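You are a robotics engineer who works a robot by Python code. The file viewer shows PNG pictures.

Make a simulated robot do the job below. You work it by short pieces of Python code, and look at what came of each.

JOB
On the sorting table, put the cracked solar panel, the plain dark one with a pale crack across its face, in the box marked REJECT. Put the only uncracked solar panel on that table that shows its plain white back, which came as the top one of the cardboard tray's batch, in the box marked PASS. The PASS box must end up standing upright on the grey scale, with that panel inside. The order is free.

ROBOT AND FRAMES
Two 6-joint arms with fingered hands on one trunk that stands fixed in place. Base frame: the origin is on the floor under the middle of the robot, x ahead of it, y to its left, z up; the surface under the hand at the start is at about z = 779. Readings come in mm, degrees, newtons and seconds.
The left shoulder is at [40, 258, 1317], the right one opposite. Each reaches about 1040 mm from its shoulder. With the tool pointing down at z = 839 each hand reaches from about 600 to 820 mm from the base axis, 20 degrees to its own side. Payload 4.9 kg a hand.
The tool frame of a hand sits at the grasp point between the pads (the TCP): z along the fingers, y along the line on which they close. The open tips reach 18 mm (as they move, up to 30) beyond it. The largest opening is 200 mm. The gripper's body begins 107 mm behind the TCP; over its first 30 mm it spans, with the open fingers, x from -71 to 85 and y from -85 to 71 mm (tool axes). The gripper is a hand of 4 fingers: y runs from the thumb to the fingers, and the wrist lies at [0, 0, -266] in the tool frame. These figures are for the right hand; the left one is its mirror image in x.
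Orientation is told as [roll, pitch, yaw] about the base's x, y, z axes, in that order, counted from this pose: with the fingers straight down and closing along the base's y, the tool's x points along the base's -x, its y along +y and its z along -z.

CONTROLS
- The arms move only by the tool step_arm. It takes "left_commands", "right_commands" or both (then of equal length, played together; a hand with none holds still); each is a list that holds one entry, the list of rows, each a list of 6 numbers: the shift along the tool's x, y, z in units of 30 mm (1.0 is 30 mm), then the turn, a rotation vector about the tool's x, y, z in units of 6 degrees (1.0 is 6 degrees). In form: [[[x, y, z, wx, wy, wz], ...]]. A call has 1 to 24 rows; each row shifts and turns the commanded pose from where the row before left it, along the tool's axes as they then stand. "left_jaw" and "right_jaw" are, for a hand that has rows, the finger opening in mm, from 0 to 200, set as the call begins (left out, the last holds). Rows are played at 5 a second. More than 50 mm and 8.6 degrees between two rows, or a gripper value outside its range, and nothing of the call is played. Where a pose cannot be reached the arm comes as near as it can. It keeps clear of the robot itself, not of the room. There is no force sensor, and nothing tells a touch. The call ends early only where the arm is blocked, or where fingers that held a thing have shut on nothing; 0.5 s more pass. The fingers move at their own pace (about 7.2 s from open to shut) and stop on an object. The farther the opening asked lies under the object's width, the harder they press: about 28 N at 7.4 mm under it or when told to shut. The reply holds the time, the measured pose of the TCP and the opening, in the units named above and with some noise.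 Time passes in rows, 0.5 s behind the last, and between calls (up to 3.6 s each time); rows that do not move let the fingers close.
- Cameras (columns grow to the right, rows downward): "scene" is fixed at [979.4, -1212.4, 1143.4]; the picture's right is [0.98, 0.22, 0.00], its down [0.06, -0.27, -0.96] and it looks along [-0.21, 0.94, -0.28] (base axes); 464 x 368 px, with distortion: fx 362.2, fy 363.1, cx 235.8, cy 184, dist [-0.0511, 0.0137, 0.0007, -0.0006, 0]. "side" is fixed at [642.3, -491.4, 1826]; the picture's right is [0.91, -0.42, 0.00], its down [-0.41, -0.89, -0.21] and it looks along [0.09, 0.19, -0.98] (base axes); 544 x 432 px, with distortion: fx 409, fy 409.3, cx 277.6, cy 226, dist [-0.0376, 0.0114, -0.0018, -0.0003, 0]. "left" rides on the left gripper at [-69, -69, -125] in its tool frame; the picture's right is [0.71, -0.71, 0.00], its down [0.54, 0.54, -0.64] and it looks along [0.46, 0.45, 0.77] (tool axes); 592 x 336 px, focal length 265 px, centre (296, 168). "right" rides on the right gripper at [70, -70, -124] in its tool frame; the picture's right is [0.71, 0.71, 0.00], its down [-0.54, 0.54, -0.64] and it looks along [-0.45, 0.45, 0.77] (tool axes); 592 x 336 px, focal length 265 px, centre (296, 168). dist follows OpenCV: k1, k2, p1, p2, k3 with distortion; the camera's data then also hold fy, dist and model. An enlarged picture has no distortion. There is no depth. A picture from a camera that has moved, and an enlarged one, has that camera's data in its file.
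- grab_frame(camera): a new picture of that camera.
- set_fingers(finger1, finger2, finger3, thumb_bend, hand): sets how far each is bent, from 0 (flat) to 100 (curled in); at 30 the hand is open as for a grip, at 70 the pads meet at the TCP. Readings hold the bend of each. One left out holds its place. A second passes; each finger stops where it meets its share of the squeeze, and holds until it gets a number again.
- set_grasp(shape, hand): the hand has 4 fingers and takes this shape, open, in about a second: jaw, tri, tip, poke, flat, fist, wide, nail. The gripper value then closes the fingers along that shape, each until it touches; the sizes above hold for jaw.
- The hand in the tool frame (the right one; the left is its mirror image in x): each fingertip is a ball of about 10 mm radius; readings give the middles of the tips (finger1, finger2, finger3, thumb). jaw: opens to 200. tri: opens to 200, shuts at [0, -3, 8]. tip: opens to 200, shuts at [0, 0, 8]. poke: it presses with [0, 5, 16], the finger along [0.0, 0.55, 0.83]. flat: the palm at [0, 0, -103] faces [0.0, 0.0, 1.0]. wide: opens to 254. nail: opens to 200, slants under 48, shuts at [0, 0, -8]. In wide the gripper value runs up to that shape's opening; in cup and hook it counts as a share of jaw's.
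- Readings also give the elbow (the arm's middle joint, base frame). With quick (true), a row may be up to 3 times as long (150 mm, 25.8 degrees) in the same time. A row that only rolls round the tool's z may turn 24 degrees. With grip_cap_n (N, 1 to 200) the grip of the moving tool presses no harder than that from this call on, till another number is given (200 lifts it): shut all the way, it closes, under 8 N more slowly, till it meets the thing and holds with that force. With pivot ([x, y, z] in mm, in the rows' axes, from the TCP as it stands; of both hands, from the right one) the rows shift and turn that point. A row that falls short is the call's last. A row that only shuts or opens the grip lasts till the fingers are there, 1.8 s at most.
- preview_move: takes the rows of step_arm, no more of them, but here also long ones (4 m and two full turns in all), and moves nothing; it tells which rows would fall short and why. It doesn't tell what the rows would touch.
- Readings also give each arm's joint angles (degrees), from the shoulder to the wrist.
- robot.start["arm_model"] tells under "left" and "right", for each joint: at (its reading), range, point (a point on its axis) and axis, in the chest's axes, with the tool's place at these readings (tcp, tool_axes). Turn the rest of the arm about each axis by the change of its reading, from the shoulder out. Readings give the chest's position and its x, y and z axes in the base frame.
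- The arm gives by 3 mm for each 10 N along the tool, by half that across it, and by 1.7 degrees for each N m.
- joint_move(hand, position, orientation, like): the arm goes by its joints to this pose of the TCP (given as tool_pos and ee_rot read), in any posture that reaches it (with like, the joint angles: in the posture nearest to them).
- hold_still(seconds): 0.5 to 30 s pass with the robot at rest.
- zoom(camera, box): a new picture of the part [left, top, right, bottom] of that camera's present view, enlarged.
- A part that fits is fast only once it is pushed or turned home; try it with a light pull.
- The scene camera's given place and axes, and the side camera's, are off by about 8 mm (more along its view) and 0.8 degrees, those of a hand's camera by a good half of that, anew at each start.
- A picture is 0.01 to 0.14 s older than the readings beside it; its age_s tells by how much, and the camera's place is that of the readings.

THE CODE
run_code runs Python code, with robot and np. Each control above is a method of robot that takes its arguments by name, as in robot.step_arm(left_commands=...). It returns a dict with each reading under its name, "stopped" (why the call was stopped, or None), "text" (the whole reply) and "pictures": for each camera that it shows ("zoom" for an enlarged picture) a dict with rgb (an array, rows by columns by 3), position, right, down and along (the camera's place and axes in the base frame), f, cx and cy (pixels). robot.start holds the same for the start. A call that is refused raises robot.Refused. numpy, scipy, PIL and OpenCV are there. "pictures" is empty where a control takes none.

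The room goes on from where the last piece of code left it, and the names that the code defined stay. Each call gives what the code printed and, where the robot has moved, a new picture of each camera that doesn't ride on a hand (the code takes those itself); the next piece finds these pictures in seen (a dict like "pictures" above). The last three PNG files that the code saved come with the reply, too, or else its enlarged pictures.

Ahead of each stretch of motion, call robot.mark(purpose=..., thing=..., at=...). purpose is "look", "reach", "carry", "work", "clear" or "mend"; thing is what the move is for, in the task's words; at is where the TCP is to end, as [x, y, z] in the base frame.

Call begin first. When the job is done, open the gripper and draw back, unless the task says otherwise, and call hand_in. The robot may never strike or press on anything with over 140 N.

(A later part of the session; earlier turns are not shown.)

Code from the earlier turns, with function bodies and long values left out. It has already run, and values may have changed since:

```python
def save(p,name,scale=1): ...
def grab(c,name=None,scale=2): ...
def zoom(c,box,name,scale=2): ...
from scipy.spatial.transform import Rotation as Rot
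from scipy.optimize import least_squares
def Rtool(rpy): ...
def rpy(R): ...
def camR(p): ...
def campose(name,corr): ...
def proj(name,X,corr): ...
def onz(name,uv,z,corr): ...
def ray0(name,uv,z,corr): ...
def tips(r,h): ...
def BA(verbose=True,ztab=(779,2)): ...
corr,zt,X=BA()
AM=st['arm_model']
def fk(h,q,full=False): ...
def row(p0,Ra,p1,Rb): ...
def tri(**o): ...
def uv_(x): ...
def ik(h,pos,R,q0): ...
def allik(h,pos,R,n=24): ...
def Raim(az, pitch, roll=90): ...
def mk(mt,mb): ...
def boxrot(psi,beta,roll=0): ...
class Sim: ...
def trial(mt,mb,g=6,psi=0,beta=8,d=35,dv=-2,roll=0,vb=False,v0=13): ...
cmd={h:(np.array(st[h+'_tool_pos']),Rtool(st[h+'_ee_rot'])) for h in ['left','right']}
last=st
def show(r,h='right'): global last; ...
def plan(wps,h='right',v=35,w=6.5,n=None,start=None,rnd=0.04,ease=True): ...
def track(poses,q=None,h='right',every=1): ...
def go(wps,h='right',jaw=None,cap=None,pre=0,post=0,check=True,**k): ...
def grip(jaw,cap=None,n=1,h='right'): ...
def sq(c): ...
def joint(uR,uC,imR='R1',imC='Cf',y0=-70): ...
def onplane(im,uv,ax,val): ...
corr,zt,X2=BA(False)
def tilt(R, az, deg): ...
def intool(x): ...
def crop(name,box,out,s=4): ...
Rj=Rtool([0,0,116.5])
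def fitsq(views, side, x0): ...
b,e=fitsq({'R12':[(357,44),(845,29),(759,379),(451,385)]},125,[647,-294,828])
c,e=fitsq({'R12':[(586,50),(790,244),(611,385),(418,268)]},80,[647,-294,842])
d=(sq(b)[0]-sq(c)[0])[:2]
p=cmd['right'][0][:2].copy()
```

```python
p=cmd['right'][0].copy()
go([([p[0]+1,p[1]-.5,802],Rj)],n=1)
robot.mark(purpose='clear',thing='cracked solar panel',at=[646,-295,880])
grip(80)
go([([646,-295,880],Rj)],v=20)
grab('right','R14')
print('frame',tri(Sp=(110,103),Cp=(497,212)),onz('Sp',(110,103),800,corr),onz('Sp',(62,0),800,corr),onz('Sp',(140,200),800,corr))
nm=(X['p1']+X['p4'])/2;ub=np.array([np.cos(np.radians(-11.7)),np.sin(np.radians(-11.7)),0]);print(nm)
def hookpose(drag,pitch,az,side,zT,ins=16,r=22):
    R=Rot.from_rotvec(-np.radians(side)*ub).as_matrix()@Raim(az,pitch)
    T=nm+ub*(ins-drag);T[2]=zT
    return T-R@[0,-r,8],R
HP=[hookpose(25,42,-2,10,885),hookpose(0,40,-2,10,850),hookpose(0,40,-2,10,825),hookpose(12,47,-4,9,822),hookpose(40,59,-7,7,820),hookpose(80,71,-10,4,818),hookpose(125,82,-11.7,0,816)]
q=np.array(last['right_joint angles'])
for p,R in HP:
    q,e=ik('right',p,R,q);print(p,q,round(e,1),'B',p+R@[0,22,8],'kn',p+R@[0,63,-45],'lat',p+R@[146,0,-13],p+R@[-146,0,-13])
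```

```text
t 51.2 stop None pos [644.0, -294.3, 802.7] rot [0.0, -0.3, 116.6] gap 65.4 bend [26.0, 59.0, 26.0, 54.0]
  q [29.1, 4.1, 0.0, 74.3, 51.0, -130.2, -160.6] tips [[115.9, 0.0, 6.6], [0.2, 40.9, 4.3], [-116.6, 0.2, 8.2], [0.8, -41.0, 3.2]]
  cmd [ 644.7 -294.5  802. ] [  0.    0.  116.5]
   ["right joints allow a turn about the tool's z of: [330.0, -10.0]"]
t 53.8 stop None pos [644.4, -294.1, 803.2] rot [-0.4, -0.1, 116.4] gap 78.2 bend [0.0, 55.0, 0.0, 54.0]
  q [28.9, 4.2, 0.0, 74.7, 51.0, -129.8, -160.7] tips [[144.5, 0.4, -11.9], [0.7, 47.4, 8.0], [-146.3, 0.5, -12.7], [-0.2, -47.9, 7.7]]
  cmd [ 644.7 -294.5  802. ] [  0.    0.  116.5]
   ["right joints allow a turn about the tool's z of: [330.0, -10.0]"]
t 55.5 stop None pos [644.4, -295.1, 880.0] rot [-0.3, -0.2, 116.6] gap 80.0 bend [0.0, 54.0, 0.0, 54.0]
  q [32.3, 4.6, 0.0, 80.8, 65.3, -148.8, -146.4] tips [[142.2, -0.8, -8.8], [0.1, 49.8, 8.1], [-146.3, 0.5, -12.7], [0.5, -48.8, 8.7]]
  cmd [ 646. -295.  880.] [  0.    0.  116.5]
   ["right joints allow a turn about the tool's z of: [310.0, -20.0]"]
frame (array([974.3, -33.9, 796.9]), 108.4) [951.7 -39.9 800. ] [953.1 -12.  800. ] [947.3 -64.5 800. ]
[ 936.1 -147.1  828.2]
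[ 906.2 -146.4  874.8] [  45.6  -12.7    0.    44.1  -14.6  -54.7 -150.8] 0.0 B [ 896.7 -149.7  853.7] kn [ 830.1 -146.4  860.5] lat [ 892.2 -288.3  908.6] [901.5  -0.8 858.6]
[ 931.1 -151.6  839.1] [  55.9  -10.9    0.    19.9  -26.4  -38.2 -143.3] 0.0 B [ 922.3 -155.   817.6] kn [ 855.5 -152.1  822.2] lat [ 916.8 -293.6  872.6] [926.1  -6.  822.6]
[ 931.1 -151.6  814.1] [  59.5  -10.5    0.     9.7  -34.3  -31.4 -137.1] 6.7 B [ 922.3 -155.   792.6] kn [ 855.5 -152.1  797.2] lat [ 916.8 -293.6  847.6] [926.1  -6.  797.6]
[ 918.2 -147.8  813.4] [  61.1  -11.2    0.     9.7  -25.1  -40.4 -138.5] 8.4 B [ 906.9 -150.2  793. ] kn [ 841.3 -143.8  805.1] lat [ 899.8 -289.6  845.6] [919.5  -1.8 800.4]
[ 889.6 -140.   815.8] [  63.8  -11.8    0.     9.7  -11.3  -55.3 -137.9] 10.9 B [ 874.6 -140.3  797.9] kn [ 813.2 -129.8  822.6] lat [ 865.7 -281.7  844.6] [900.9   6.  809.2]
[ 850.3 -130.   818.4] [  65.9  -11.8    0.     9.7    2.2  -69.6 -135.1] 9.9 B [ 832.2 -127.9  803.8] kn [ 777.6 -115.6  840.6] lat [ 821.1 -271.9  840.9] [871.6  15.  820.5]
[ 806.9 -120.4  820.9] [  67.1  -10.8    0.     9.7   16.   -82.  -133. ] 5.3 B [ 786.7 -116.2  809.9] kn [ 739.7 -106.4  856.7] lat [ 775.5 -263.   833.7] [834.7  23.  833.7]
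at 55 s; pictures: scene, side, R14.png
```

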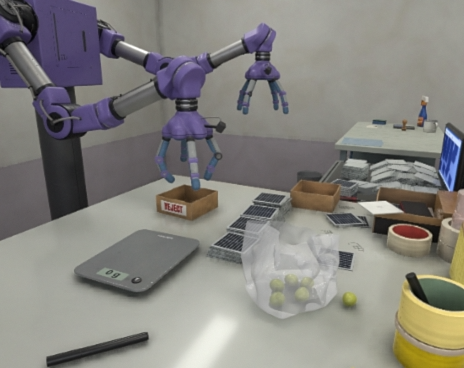

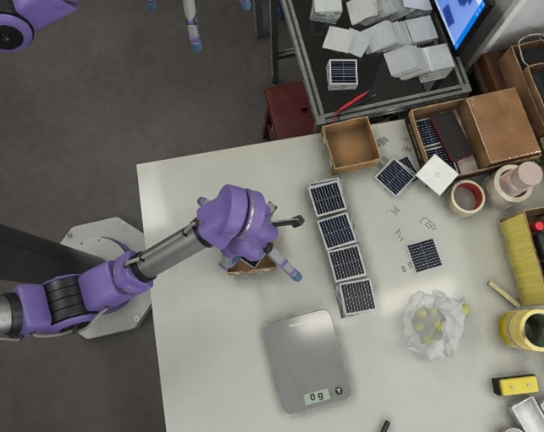

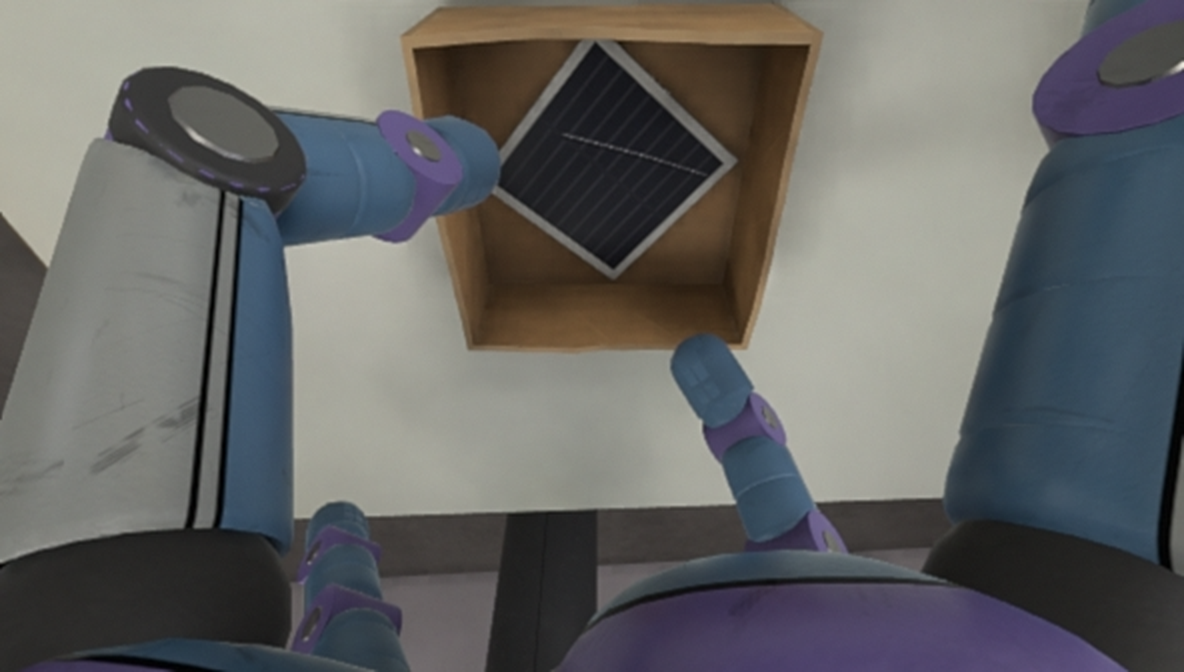

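```python
SH=np.array([40,-258.1,1317.])
def wd(p,R): return np.linalg.norm(p+R@[0,0,-265.8]-SH)
rT,rB=22,26
def hookpose(drag,pitch,az,roll,zT,ins=15.5):
    R=Raim(az,pitch,roll);T=nm+ub*(ins-drag);T[2]=zT
    return T-R@[0,-rT,8],R
HP=[hookpose(40,50,6,101,885),hookpose(0,42,5,100,850),hookpose(0,40.5,5,100,825),hookpose(15,47,5,100,823),hookpose(45,58,4,100,823),hookpose(85,69,2,92,824),hookpose(140,80,-6,85,816)]
q=np.array(last['right_joint angles'])
for p,R in HP:
    q,e=ik('right',p,R,q);B=p+R@[0,rB,8];T=p+R@[0,-rT,8];print(p,round(wd(p,R),1),q,round(e,1),'B',B,round((T-B)@ub,1),'kn',(p+R@[0,65,-45])[2].round(),'lat',p+R@[144,0,-11],p+R@[-146,0,-13])
```

```text
[ 890.9 -148.6  877.2] 726.6 [  45.1   -8.6    0.    49.7   10.7  -65.2 -172. ] 8.0 B [ 877.1 -155.   854.7] 31.6 kn 871.0 lat [ 919.6 -287.7  903.3] [846.4  -9.1 869.3]
[ 931.2 -155.8  839.3] 761.2 [  52.    -7.7    0.    28.3   -1.8  -38.3 -172. ] 13.4 B [ 920.5 -161.3  814.9] 27.9 kn 822.0 lat [ 952.1 -296.4  865.2] [892.2 -14.9 829.1]
[ 931.5 -155.8  813.7] 769.9 [  63.3   -6.9    0.     2.   -10.4  -18.8 -172. ] 7.2 B [ 921.4 -161.2  789.1] 27.0 kn 794.0 lat [ 951.7 -296.4  839.9] [892.7 -14.9 802.9]
[ 915.7 -152.9  814.1] 765.7 [  65.1   -7.4    0.     2.    -4.7  -28.9 -172. ] 10.3 B [ 902.8 -158.5  790.8] 30.7 kn 803.0 lat [ 938.8 -293.2  839.2] [875.8 -12.  806.3]
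[ 884.9 -146.5  818.3] 762.4 [  68.    -7.7    0.     2.     5.2  -45.5 -171.8] 8.4 B [ 867.8 -152.2  798. ] 36.3 kn 823.0 lat [ 910.1 -286.9  840.9] [846.5  -5.1 815.9]
[ 844.7 -134.6  823.6] 760.2 [  70.1   -9.1    0.     2.     9.9  -61.7 -156.1] 9.5 B [ 823.3 -136.2  806.8] 43.1 kn 842.0 lat [ 850.4 -278.4  835.7] [830.2  10.9 833.9]
[ 791.5 -117.5  820.1] 757.8 [  70.7  -11.1    0.     2.    14.4  -76.7 -134.6] 10.8 B [ 767.8 -112.8  807.7] 47.3 kn 853.0 lat [ 762.3 -258.7  828.7] [816.9  26.  835.1]
at 55 s; pictures: none, as the robot has not moved
```

```python
AM['right']['range'][3]=[9.8,144]
HP=[hookpose(45,54,2,97,885),hookpose(0,41,0,99,850),hookpose(0,39.5,1,100,825),hookpose(15,46,1,100,823),hookpose(45,57,1,100,823),hookpose(85,69,1,93,824),hookpose(140,82,-6,85,816)]
q=np.array(last['right_joint angles'])
for p,R in HP:
    q,e=ik('right',p,R,q);B=p+R@[0,rB,8];T=p+R@[0,-rT,8];print(p,round(wd(p,R),1),q,round(e,1),'B',B,round((T-B)@ub,1),'kn',(p+R@[0,65,-45])[2].round(),'lat',p+R@[144,0,-11],p+R@[-146,0,-13])
print('scoop')
for az in (-12,-4,2,6):
  for pitch in (20,24,28):
    R=Raim(az,pitch);C=np.array([1138,-334,832.]);beta=10
    Rb=Rot.from_euler('ZY',[az,beta],degrees=True).as_matrix()
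    B=C+Rb@[-167,0,-60];p=B-R@[0,59,19]
    out=[]
    for back in (0,15,100):
        pp=p+[-back,0,back*.4];q,e=ik('right',pp,Raim(az,pitch,0),[50,3,0,20,0,-10,-90]);out.append((q[3:].round().tolist(),round(e,1)))
    print(az,pitch,p,round(wd(p,R),1),out)
```

```text
[ 884.9 -144.6  878.6] 732.1 [  47.2   -9.4    0.    47.5    9.8  -69.5 -162.8] 0.0 B [ 868.9 -148.3  857. ] 36.1 kn 877.0 lat [ 897.6 -287.2  897.9] [857.8  -0.5 878.7]
[ 930.9 -153.7  838.8] 761.4 [  50.5   -8.2    0.    30.2   -5.5  -37.9 -166.1] 0.0 B [ 920.1 -157.8  814.2] 28.9 kn 820.0 lat [ 937.4 -295.9  863.1] [906.2  -9.5 830.1]
[ 931.4 -154.4  813.4] 770.0 [  53.1   -7.6    0.    21.    -9.4  -28.4 -167.9] 0.0 B [ 921.3 -159.1  788.5] 27.5 kn 793.0 lat [ 941.2 -296.1  839.7] [902.7 -11.1 802.1]
[ 915.5 -151.4  813.7] 765.1 [  51.7   -8.     0.    26.9   -2.   -41.  -168.7] 0.0 B [ 902.7 -156.1  790.2] 31.3 kn 802.0 lat [ 928.3 -293.   839. ] [885.7  -8.1 805.4]
[ 884.7 -145.3  817.9] 760.5 [  52.3   -8.7    0.    30.9    6.1  -59.5 -165.7] 0.0 B [ 867.7 -150.1  797.3] 36.8 kn 821.0 lat [ 902.2 -286.9  840.8] [853.9  -2.1 815. ]
[ 844.7 -134.6  823.6] 760.4 [  54.7   -9.6    0.    31.    13.3  -77.1 -153.3] 0.0 B [ 823.3 -136.3  806.8] 43.1 kn 842.0 lat [ 850.3 -278.3  836.6] [830.3  11.  833. ]
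[ 791.7 -117.6  820.9] 765.6 [  58.1  -11.2    0.    26.3   19.3  -92.3 -131.1] 0.0 B [ 767.5 -112.7  809.3] 47.5 kn 856.0 lat [ 762.8 -258.8  830. ] [817.6  26.  835.5]
scoop
-12 20 [ 969.2 -298.1  863.9] 774.9 [([10.0, -99.0, -14.0, 20.0], np.float64(1.1)), ([32.0, -53.0, -17.0, -26.0], np.float64(0.0)), ([70.0, -18.0, -32.0, -55.0], np.float64(0.0))]
-12 24 [ 973.4 -299.   863.5] 777.0 [([10.0, -73.0, -14.0, -6.0], np.float64(3.1)), ([31.0, -38.0, -20.0, -39.0], np.float64(0.0)), ([70.0, -12.0, -38.0, -57.0], np.float64(0.0))]
-12 28 [ 977.6 -299.9  862.9] 780.9 [([10.0, -49.0, -16.0, -28.0], np.float64(7.0)), ([27.0, -29.0, -23.0, -46.0], np.float64(0.0)), ([69.0, -7.0, -44.0, -58.0], np.float64(0.0))]
-4 20 [ 965.9 -322.   863.9] 769.0 [([23.0, -8.0, -3.0, -78.0], np.float64(0.0)), ([36.0, 0.0, -11.0, -82.0], np.float64(0.0)), ([72.0, 7.0, -30.0, -77.0], np.float64(0.0))]
-4 24 [ 970.2 -322.3  863.5] 771.2 [([19.0, 1.0, -8.0, -84.0], np.float64(0.0)), ([35.0, 4.0, -16.0, -82.0], np.float64(0.0)), ([72.0, 10.0, -36.0, -76.0], np.float64(0.0))]
-4 28 [ 974.4 -322.6  862.9] 775.4 [([10.0, 3.0, -9.0, -86.0], np.float64(1.6)), ([32.0, 6.0, -21.0, -82.0], np.float64(0.0)), ([70.0, 12.0, -42.0, -75.0], np.float64(0.0))]
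2 20 [ 965.5 -340.   863.9] 772.2 [([19.0, 88.0, -10.0, -172.0], np.float64(0.7)), ([34.0, 51.0, -13.0, -131.0], np.float64(0.0)), ([71.0, 28.0, -29.0, -95.0], np.float64(0.0))]
2 24 [ 969.9 -339.9  863.5] 774.4 [([10.0, 80.0, -10.0, -164.0], np.float64(0.6)), ([33.0, 39.0, -18.0, -117.0], np.float64(0.0)), ([70.0, 27.0, -36.0, -91.0], np.float64(0.0))]
2 28 [ 974.1 -339.7  862.9] 778.4 [([10.0, 51.0, -13.0, -135.0], np.float64(4.6)), ([29.0, 33.0, -22.0, -110.0], np.float64(0.0)), ([69.0, 27.0, -42.0, -88.0], np.float64(0.0))]
6 20 [ 966.4 -352.   863.9] 778.0 [([18.0, 91.0, -16.0, -172.0], np.float64(6.3)), ([30.0, 74.0, -18.0, -153.0], np.float64(0.0)), ([69.0, 42.0, -30.0, -107.0], np.float64(0.0))]
6 24 [ 970.7 -351.6  863.5] 780.0 [([10.0, 86.0, -16.0, -169.0], np.float64(6.1)), ([28.0, 60.0, -20.0, -138.0], np.float64(0.0)), ([69.0, 39.0, -36.0, -101.0], np.float64(0.0))]
6 28 [ 974.9 -351.1  862.9] 783.8 [([10.0, 66.0, -18.0, -148.0], np.float64(9.8)), ([24.0, 52.0, -23.0, -130.0], np.float64(0.0)), ([67.0, 38.0, -42.0, -97.0], np.float64(0.0))]
at 55 s; pictures: none, as the robot has not moved
```

```python
HP=[hookpose(45,54,1,97,885),hookpose(0,41,-.5,99,850),hookpose(0,39,0,99.5,825),hookpose(15,46,0,100,823),hookpose(45,57,.5,100,823),hookpose(85,69,1,93,824),hookpose(140,82,-6,85,816)]
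robot.mark(purpose='reach',thing='PASS box',at=HP[2][0].round().tolist())
show(robot.set_fingers(finger2=63.6,thumb_bend=65.2,hand='right'))
rows,poses=plan([([700,-262,900],Raim(18,82,92)),HP[0],HP[1]],v=25,w=5);track(poses,every=3)
print(min(min((p+R@np.array(t))[2] for t in last['right_fingertips']) for p,R in poses[:-4]))
go([([700,-262,900],Raim(18,82,92)),HP[0],HP[1]],v=25,w=5)
print(tips(last,'right'))
grab('right','R15');zoom('side',[290,110,390,200],'Sp15');zoom('scene',[255,150,345,225],'Cp15')
```

```text
t 56.8 stop None pos [644.3, -295.0, 879.8] rot [-0.3, -0.3, 116.6] gap 128.5 bend [0.0, 60.0, 0.0, 65.0]
  q [32.3, 4.6, 0.0, 80.8, 65.3, -148.8, -146.4] tips [[141.2, 0.3, -7.7], [-0.5, 34.7, 9.8], [-146.3, 0.5, -12.7], [-0.4, -22.8, 9.2]]
  cmd [ 646. -295.  880.] [  0.    0.  116.5]
0 [ 653.5 -290.4  882.8] [ -1.1   0.1 115.6] [  33.     4.1    0.    80.1   63.2 -146.6 -147.2] 0.0
3 [ 705.2 -258.6  898.2] [ -8.8   0.6 109.8] [  36.3    1.3    0.    76.7   52.  -132.  -151. ] 0.0
6 [ 763.  -221.8  892.7] [-17.4   2.3 105.7] [  38.5   -2.7    0.    70.8   36.7 -112.2 -158. ] 0.0
9 [ 821.  -184.9  886. ] [-26.1   3.5 101.5] [  41.5   -6.3    0.    62.3   23.4  -92.7 -161.6] 0.0
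12 [ 878.5 -149.9  877.9] [-35.1   4.2  97.3] [  46.2   -9.2    0.    49.5   10.4  -71.6 -162.1] 0.0
15 [ 924.4 -152.2  844.5] [-46.8   6.4  95.6] [  49.3   -8.6    0.    34.1   -3.5  -43.2 -165.2] 0.0
16 [ 930.9 -153.5  838.8] [-48.6   6.8  95.4] [  50.6   -8.3    0.    30.    -6.5  -37.9 -164.9] 0.0
849.9925407048726
t 60.6 stop None pos [931.6, -150.9, 839.7] rot [-48.5, 6.9, 95.6] gap 128.4 bend [0.0, 63.0, 0.0, 65.0]
  q [50.9, -8.4, 0.0, 29.6, -6.6, -38.0, -164.9] tips [[139.6, -0.9, -7.3], [-0.6, 27.3, 9.1], [-146.3, 0.5, -12.7], [-0.4, -22.8, 9.2]]
  cmd [ 930.9 -153.5  838.8] [-48.6   6.8  95.4]
   ["right joints allow a turn about the tool's z of: [330.0, 0.0]"]
[[ 940.2 -288.6  861.9]
 [ 920.6 -154.6  813.3]
 [ 907.5   -6.4  830.1]
 [ 953.3 -147.   850.6]]
Sp15 (435, 544, 3) 1968.8 -29.9 560.0
Cp15 (374, 464, 3) 1800.0 -88.5 169.3
at 61 s; pictures: scene, side, R15.png, Sp15.png, Cp15.png
```

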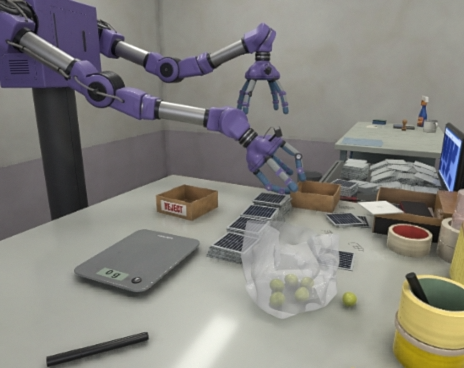

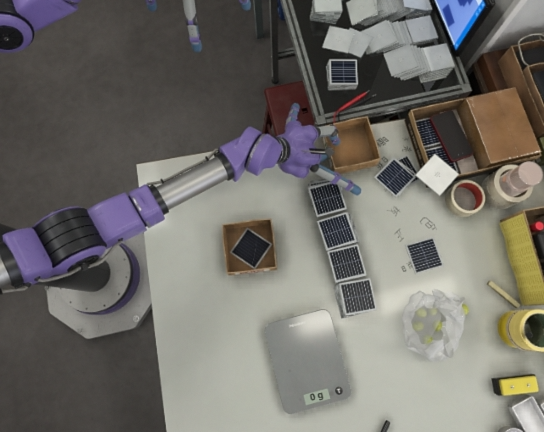

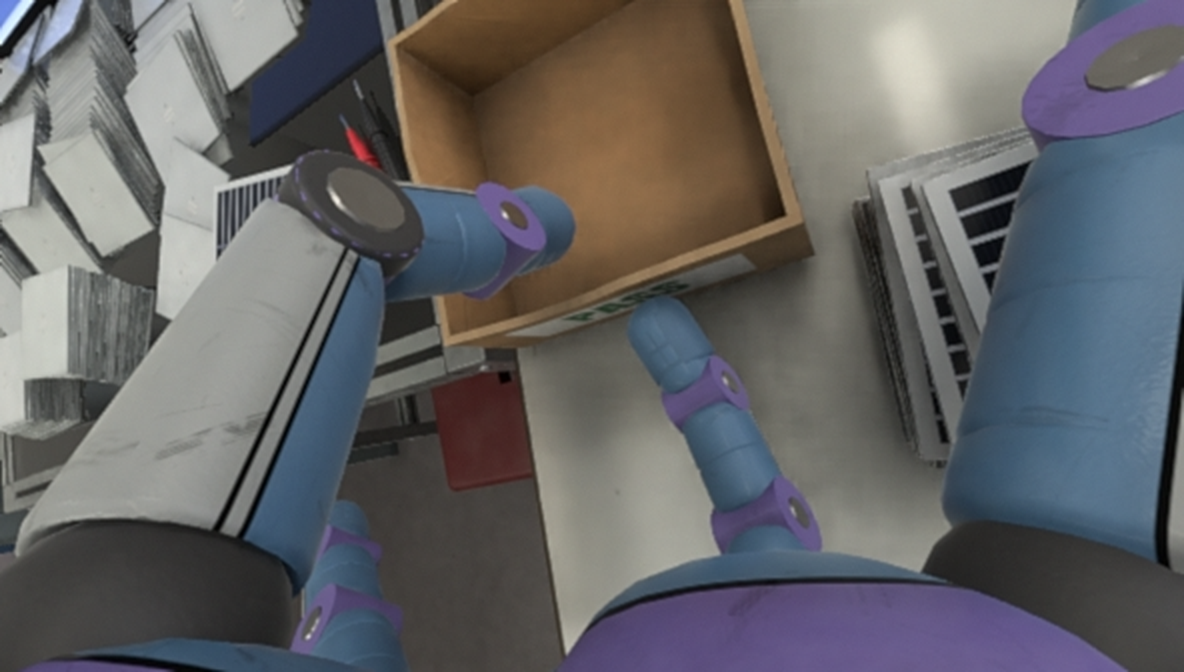

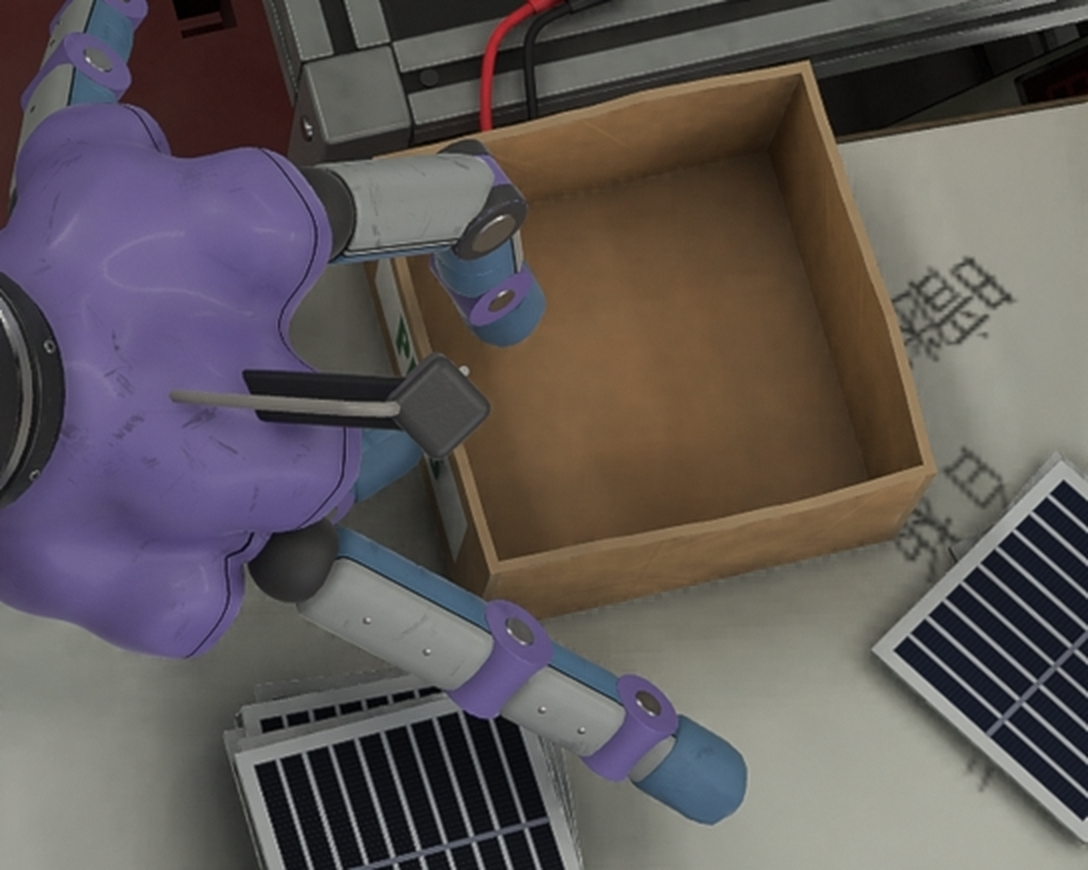

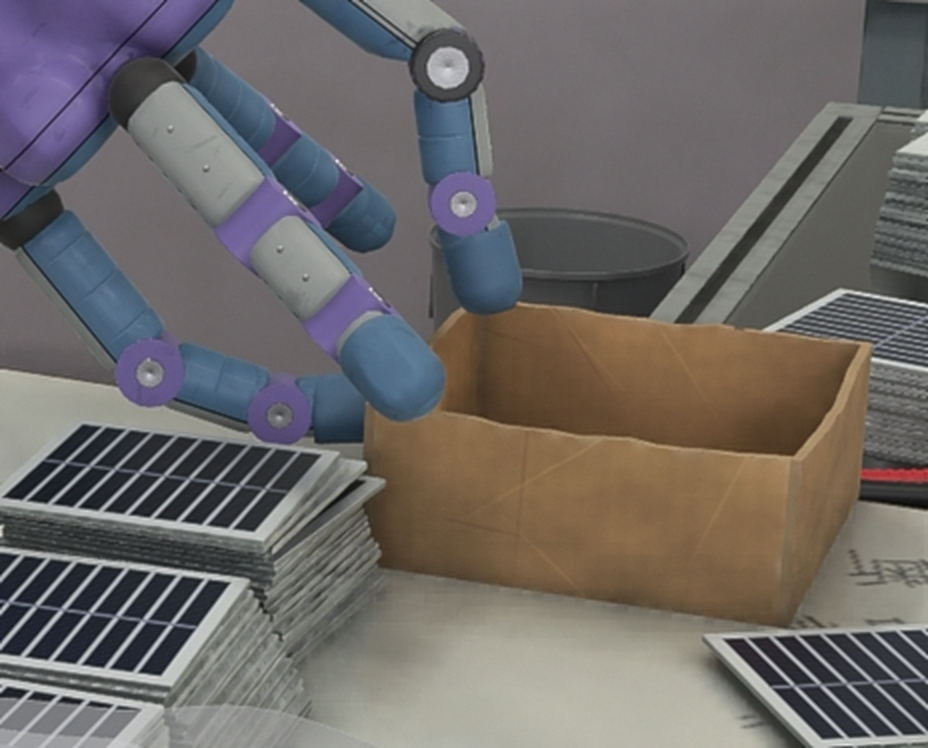

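```python
off=np.array([0,-1.5,0])
HP=[hookpose(0,40.5,0,99.5,827),hookpose(15,47,0,100,823.5),hookpose(45,57,.5,100,823),hookpose(85,69,1,93,824),hookpose(140,82,-6,85,816)]
HP=[(p+off,R) for p,R in HP]
robot.mark(purpose='work',thing='PASS box, draw it nearer',at=HP[-1][0].round().tolist())
go(HP[:3],v=9,w=2.2,rnd=.02)
print(tips(last,'right'))
grab('right','R16');zoom('side',[290,110,390,200],'Sp16');zoom('scene',[255,150,345,225],'Cp16')
```

```text
t 63.6 stop None pos [883.4, -146.6, 817.3] rot [-32.8, 5.5, 98.9] gap 128.4 bend [0.0, 63.0, 0.0, 65.0]
  q [51.9, -8.7, 0.0, 31.7, 5.7, -59.7, -165.1] tips [[139.6, -0.9, -7.3], [0.1, 28.6, 8.7], [-146.3, 0.5, -12.7], [-0.4, -22.8, 9.2]]
  cmd [ 884.7 -146.6  817.9] [-32.6   5.4  98.9]
   ["right joints allow a turn about the tool's z of: [330.0, 0.0]"]
[[ 901.6 -283.8  837.3]
 [ 864.7 -151.8  794.6]
 [ 853.5   -2.9  813.6]
 [ 907.1 -142.   821.9]]
Sp16 (435, 544, 3) 1968.8 -29.9 560.0
Cp16 (374, 464, 3) 1800.0 -88.5 169.3
at 64 s; pictures: scene, side, R16.png, Sp16.png, Cp16.png
```

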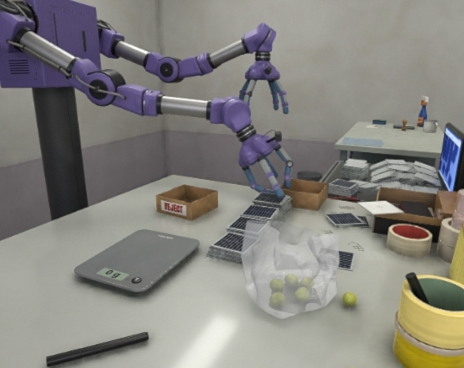

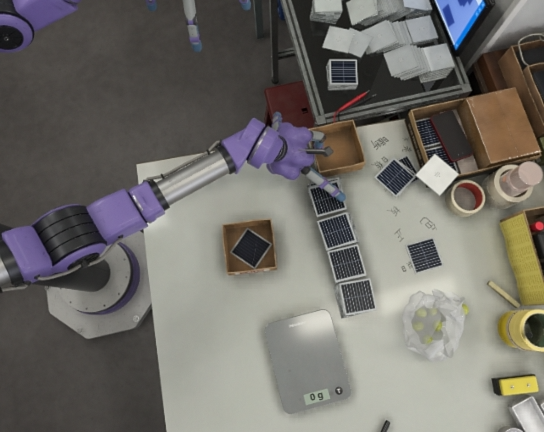

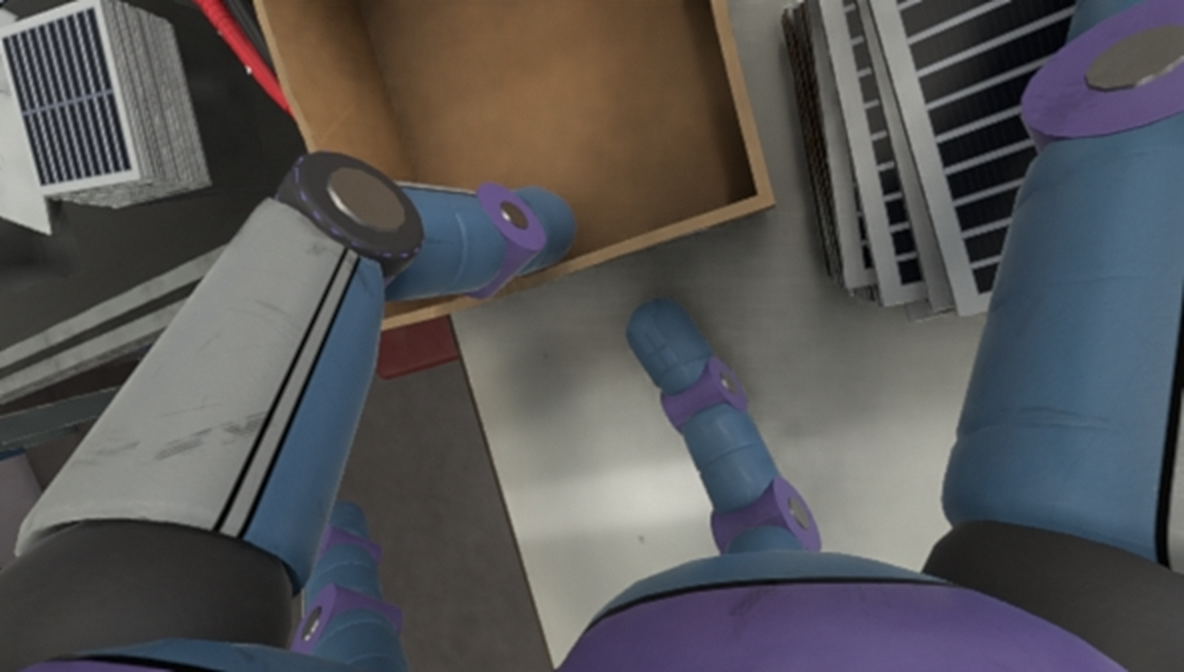

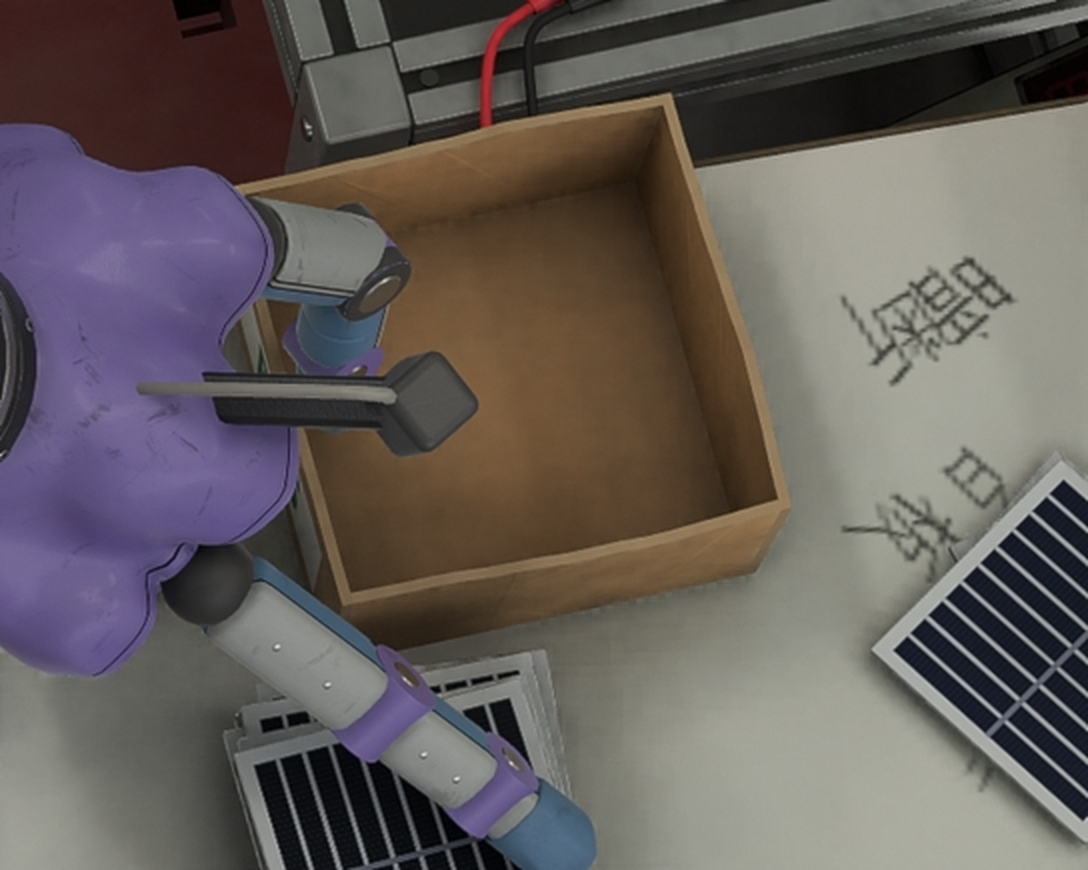

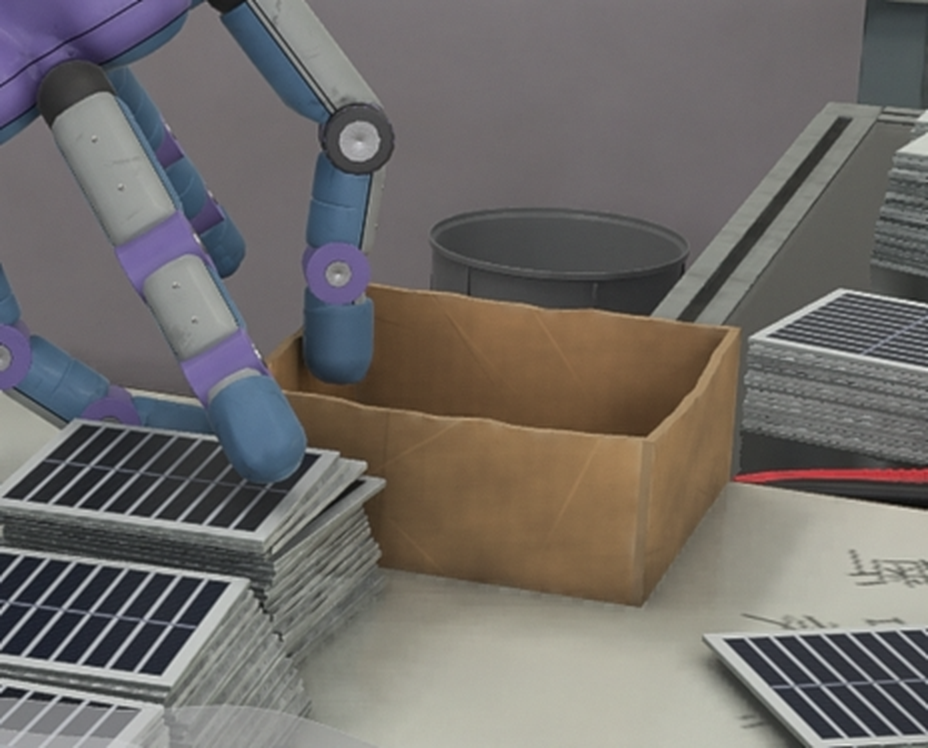

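```python
HP=[hookpose(85,68,1,100,826),hookpose(125,77,-2,96,825),hookpose(152,84,-9,89,816)]
HP=[(p+off,R) for p,R in HP]
for p,R in HP: print(round(wd(p,R),1),p+R@[140,0,-7])
robot.mark(purpose='work',thing='PASS box, draw it nearer',at=HP[-1][0].round().tolist())
go(HP,v=12,w=3.5,rnd=.03)
robot.mark(purpose='reach',thing='PASS box',at=HP[-1][0].round().tolist())
show(robot.set_fingers(finger2=74,thumb_bend=74,hand='right'))
print(tips(last,'right'))
grab('right','R17');zoom('scene',[215,140,305,215],'Cp17')
```

```text
756.1 [ 867.3 -276.2  840.9]
754.2 [ 813.5 -267.5  838. ]
763.1 [ 755.  -254.8  828.4]
t 66.9 stop None pos [780.3, -115.8, 821.1] rot [-5.9, -0.2, 80.0] gap 128.4 bend [0.0, 63.0, 0.0, 65.0]
  q [57.1, -11.4, 0.0, 28.3, 21.1, -96.5, -130.6] tips [[139.6, -0.9, -7.3], [0.1, 28.6, 8.7], [-146.3, 0.5, -12.7], [-0.4, -22.8, 9.2]]
  cmd [ 780.  -117.   821.7] [-6.  -0.1 80. ]
   ["right joints allow a turn about the tool's z of: [300.0, -40.0]"]
t 68.1 stop None pos [780.3, -116.0, 821.0] rot [-5.8, 0.0, 80.0] gap 125.7 bend [0.0, 67.0, 0.0, 72.0]
  q [57.1, -11.4, 0.0, 28.3, 21.2, -96.5, -130.6] tips [[139.6, -0.9, -7.3], [-0.2, 17.2, 9.6], [-146.3, 0.5, -12.7], [0.6, -3.4, 2.9]]
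  cmd [ 780.  -117.   821.7] [-6.  -0.1 80. ]
[[ 756.2 -253.5  828.4]
 [ 764.4 -113.   809.7]
 [ 804.    28.4  833.6]
 [ 783.8 -117.2  818.5]]
Cp17 (374, 464, 3) 1806.1 110.6 219.3
at 68 s; pictures: scene, side, R17.png, Cp17.png
```

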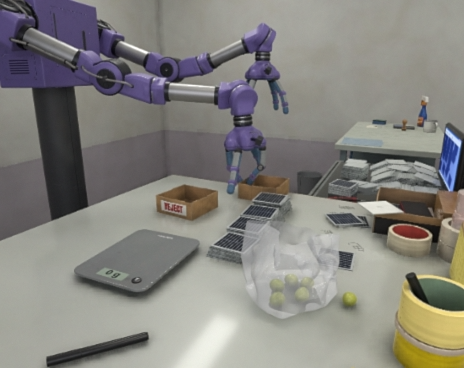

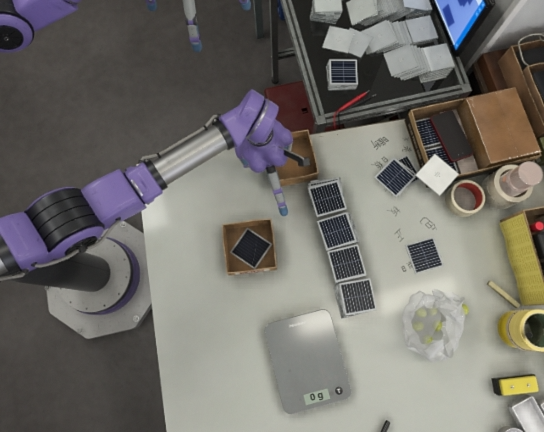

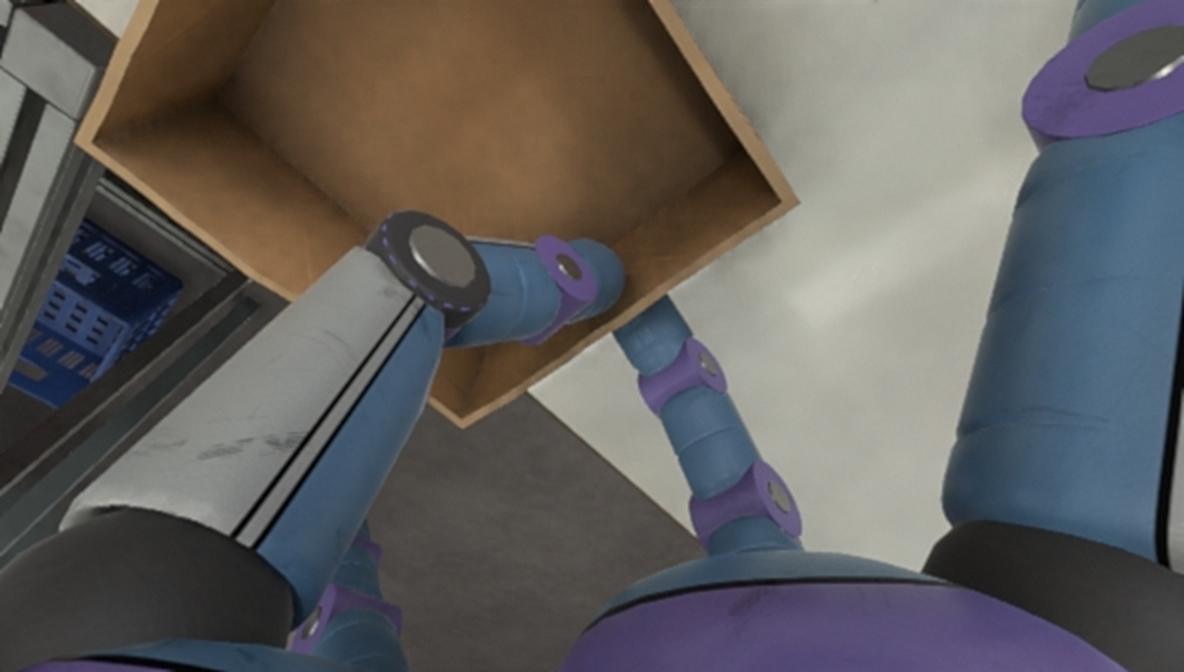

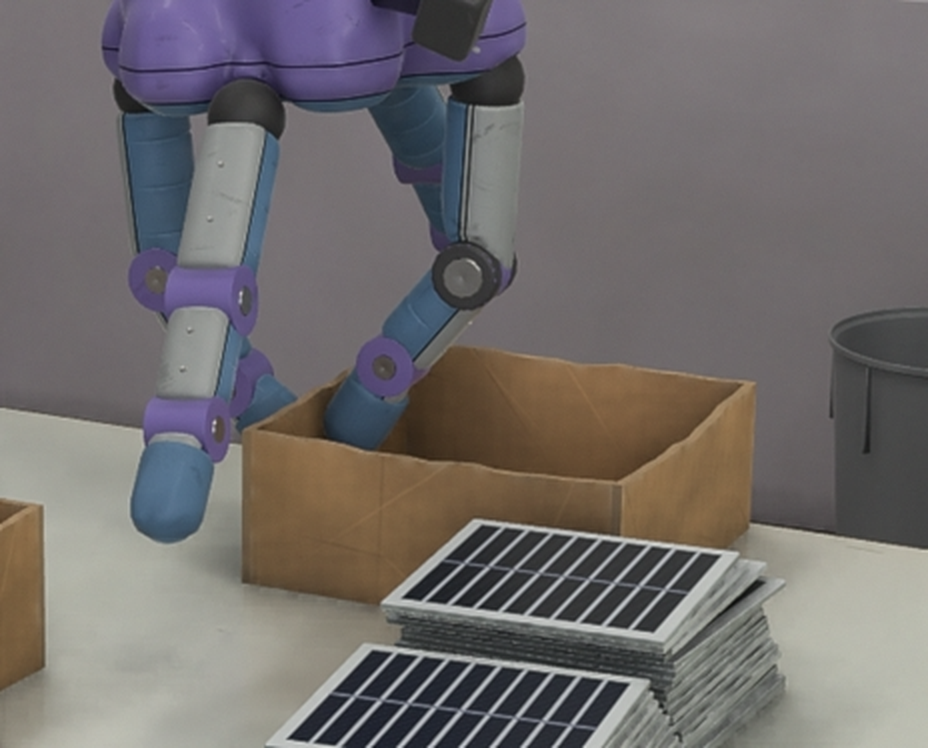

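```python
show(robot.hold_still(seconds=.5));print(tips(last,'right'))
grab('right','R17');zoom('scene',[215,140,305,215],'Cp17')
zoom('side',[115,250,205,400],'Se')
E0=onz('S0',(274,329),zt,corr);E1=onz('S0',(314,712),zt,corr);ed=(E1-E0)/np.linalg.norm(E1-E0);print(E0,E1,ed)
for y in (-250,-300,-350,-400,-450):
  e=E0+ed*(y-E0[1])/ed[1]
  for az in (-30,-15.5,0):
    dg=np.array([np.cos(np.radians(az)),np.sin(np.radians(az)),0])
    out=[]
    for back in (0,25):
        R=Raim(az,12,0);B=e-dg*(18+back)+[0,0,-12];p=B-R@[59,0,19]
        q,er=ik('right',p,R,[-55,10,0,117,-110,-35,60]);out.append((q.round().tolist(),round(float(er),1)))
    print(y,az,out)
```

```text
t 68.6 stop None pos [780.4, -116.0, 821.3] rot [-5.8, 0.0, 80.0] gap 125.8 bend [0.0, 67.0, 0.0, 72.0]
  q [57.2, -11.4, 0.0, 28.3, 21.2, -96.5, -130.6] tips [[139.6, -0.9, -7.3], [0.2, 16.0, 8.3], [-146.3, 0.5, -12.7], [0.6, -3.4, 2.9]]
  cmd [ 780.  -117.   821.7] [-6.  -0.1 80. ]
[[ 756.3 -253.5  828.7]
 [ 765.5 -113.6  811.4]
 [ 804.1   28.4  833.9]
 [ 783.9 -117.2  818.8]]
Cp17 (374, 464, 3) 1806.1 110.6 219.3
Se (435, 544, 3) 1168.6 611.1 -68.9
[451.7  48.6 778.4] [ 317.  -446.   778.4] [-0.3 -1.   0. ]
-250 -30 [([-52.0, -23.0, 0.0, 113.0, -153.0, -28.0, 68.0], 48.1), ([-55.0, -23.0, 0.0, 113.0, -159.0, -32.0, 75.0], 57.7)]
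-250 -15.5 [([-55.0, -18.0, 0.0, 118.0, -164.0, -19.0, 74.0], 23.1), ([-58.0, -17.0, 0.0, 118.0, -164.0, -23.0, 78.0], 34.0)]
-250 0 [([-58.0, 4.0, 0.0, 122.0, -164.0, -14.0, 84.0], 21.3), ([-61.0, 4.0, 0.0, 123.0, -164.0, -19.0, 87.0], 22.1)]
-300 -30 [([-55.0, -23.0, 0.0, 118.0, -143.0, -27.0, 57.0], 13.8), ([-58.0, -23.0, 0.0, 117.0, -150.0, -29.0, 67.0], 23.6)]
-300 -15.5 [([-58.0, -10.0, 0.0, 121.0, -148.0, -21.0, 66.0], 0.0), ([-61.0, -12.0, 0.0, 121.0, -157.0, -23.0, 75.0], 0.0)]
-300 0 [([-60.0, 12.0, 0.0, 121.0, -144.0, -21.0, 75.0], 0.0), ([-63.0, 12.0, 0.0, 121.0, -146.0, -25.0, 78.0], 0.0)]
-350 -30 [([-56.0, -15.0, 0.0, 120.0, -123.0, -29.0, 46.0], 0.0), ([-60.0, -18.0, 0.0, 121.0, -134.0, -29.0, 55.0], 0.0)]
-350 -15.5 [([-60.0, 5.0, 0.0, 121.0, -121.0, -27.0, 54.0], 0.0), ([-63.0, 3.0, 0.0, 122.0, -128.0, -29.0, 61.0], 0.0)]
-350 0 [([-63.0, 27.0, 0.0, 120.0, -121.0, -31.0, 68.0], 0.0), ([-66.0, 27.0, 0.0, 120.0, -124.0, -34.0, 72.0], 0.4)]
-400 -30 [([-58.0, -0.0, 0.0, 121.0, -102.0, -37.0, 41.0], 0.0), ([-61.0, -4.0, 0.0, 121.0, -111.0, -36.0, 47.0], 0.0)]
-400 -15.5 [([-62.0, 19.0, 0.0, 121.0, -103.0, -37.0, 54.0], 0.0), ([-65.0, 17.0, 0.0, 121.0, -109.0, -39.0, 59.0], 0.0)]
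-400 0 [([-66.0, 39.0, 0.0, 117.0, -109.0, -42.0, 72.0], 3.3), ([-66.0, 35.0, 0.0, 115.0, -117.0, -44.0, 78.0], 17.1)]
-450 -30 [([-60.0, 15.0, 0.0, 121.0, -88.0, -46.0, 45.0], 0.0), ([-63.0, 11.0, 0.0, 121.0, -94.0, -45.0, 48.0], 0.0)]
-450 -15.5 [([-66.0, 34.0, 0.0, 119.0, -91.0, -49.0, 60.0], 0.0), ([-66.0, 28.0, 0.0, 117.0, -100.0, -48.0, 64.0], 12.6)]
-450 0 [([-66.0, 45.0, 0.0, 111.0, -107.0, -51.0, 81.0], 19.6), ([-66.0, 41.0, 0.0, 108.0, -113.0, -53.0, 86.0], 31.3)]
at 69 s; pictures: scene, side, R17.png, Cp17.png, Se.png
```

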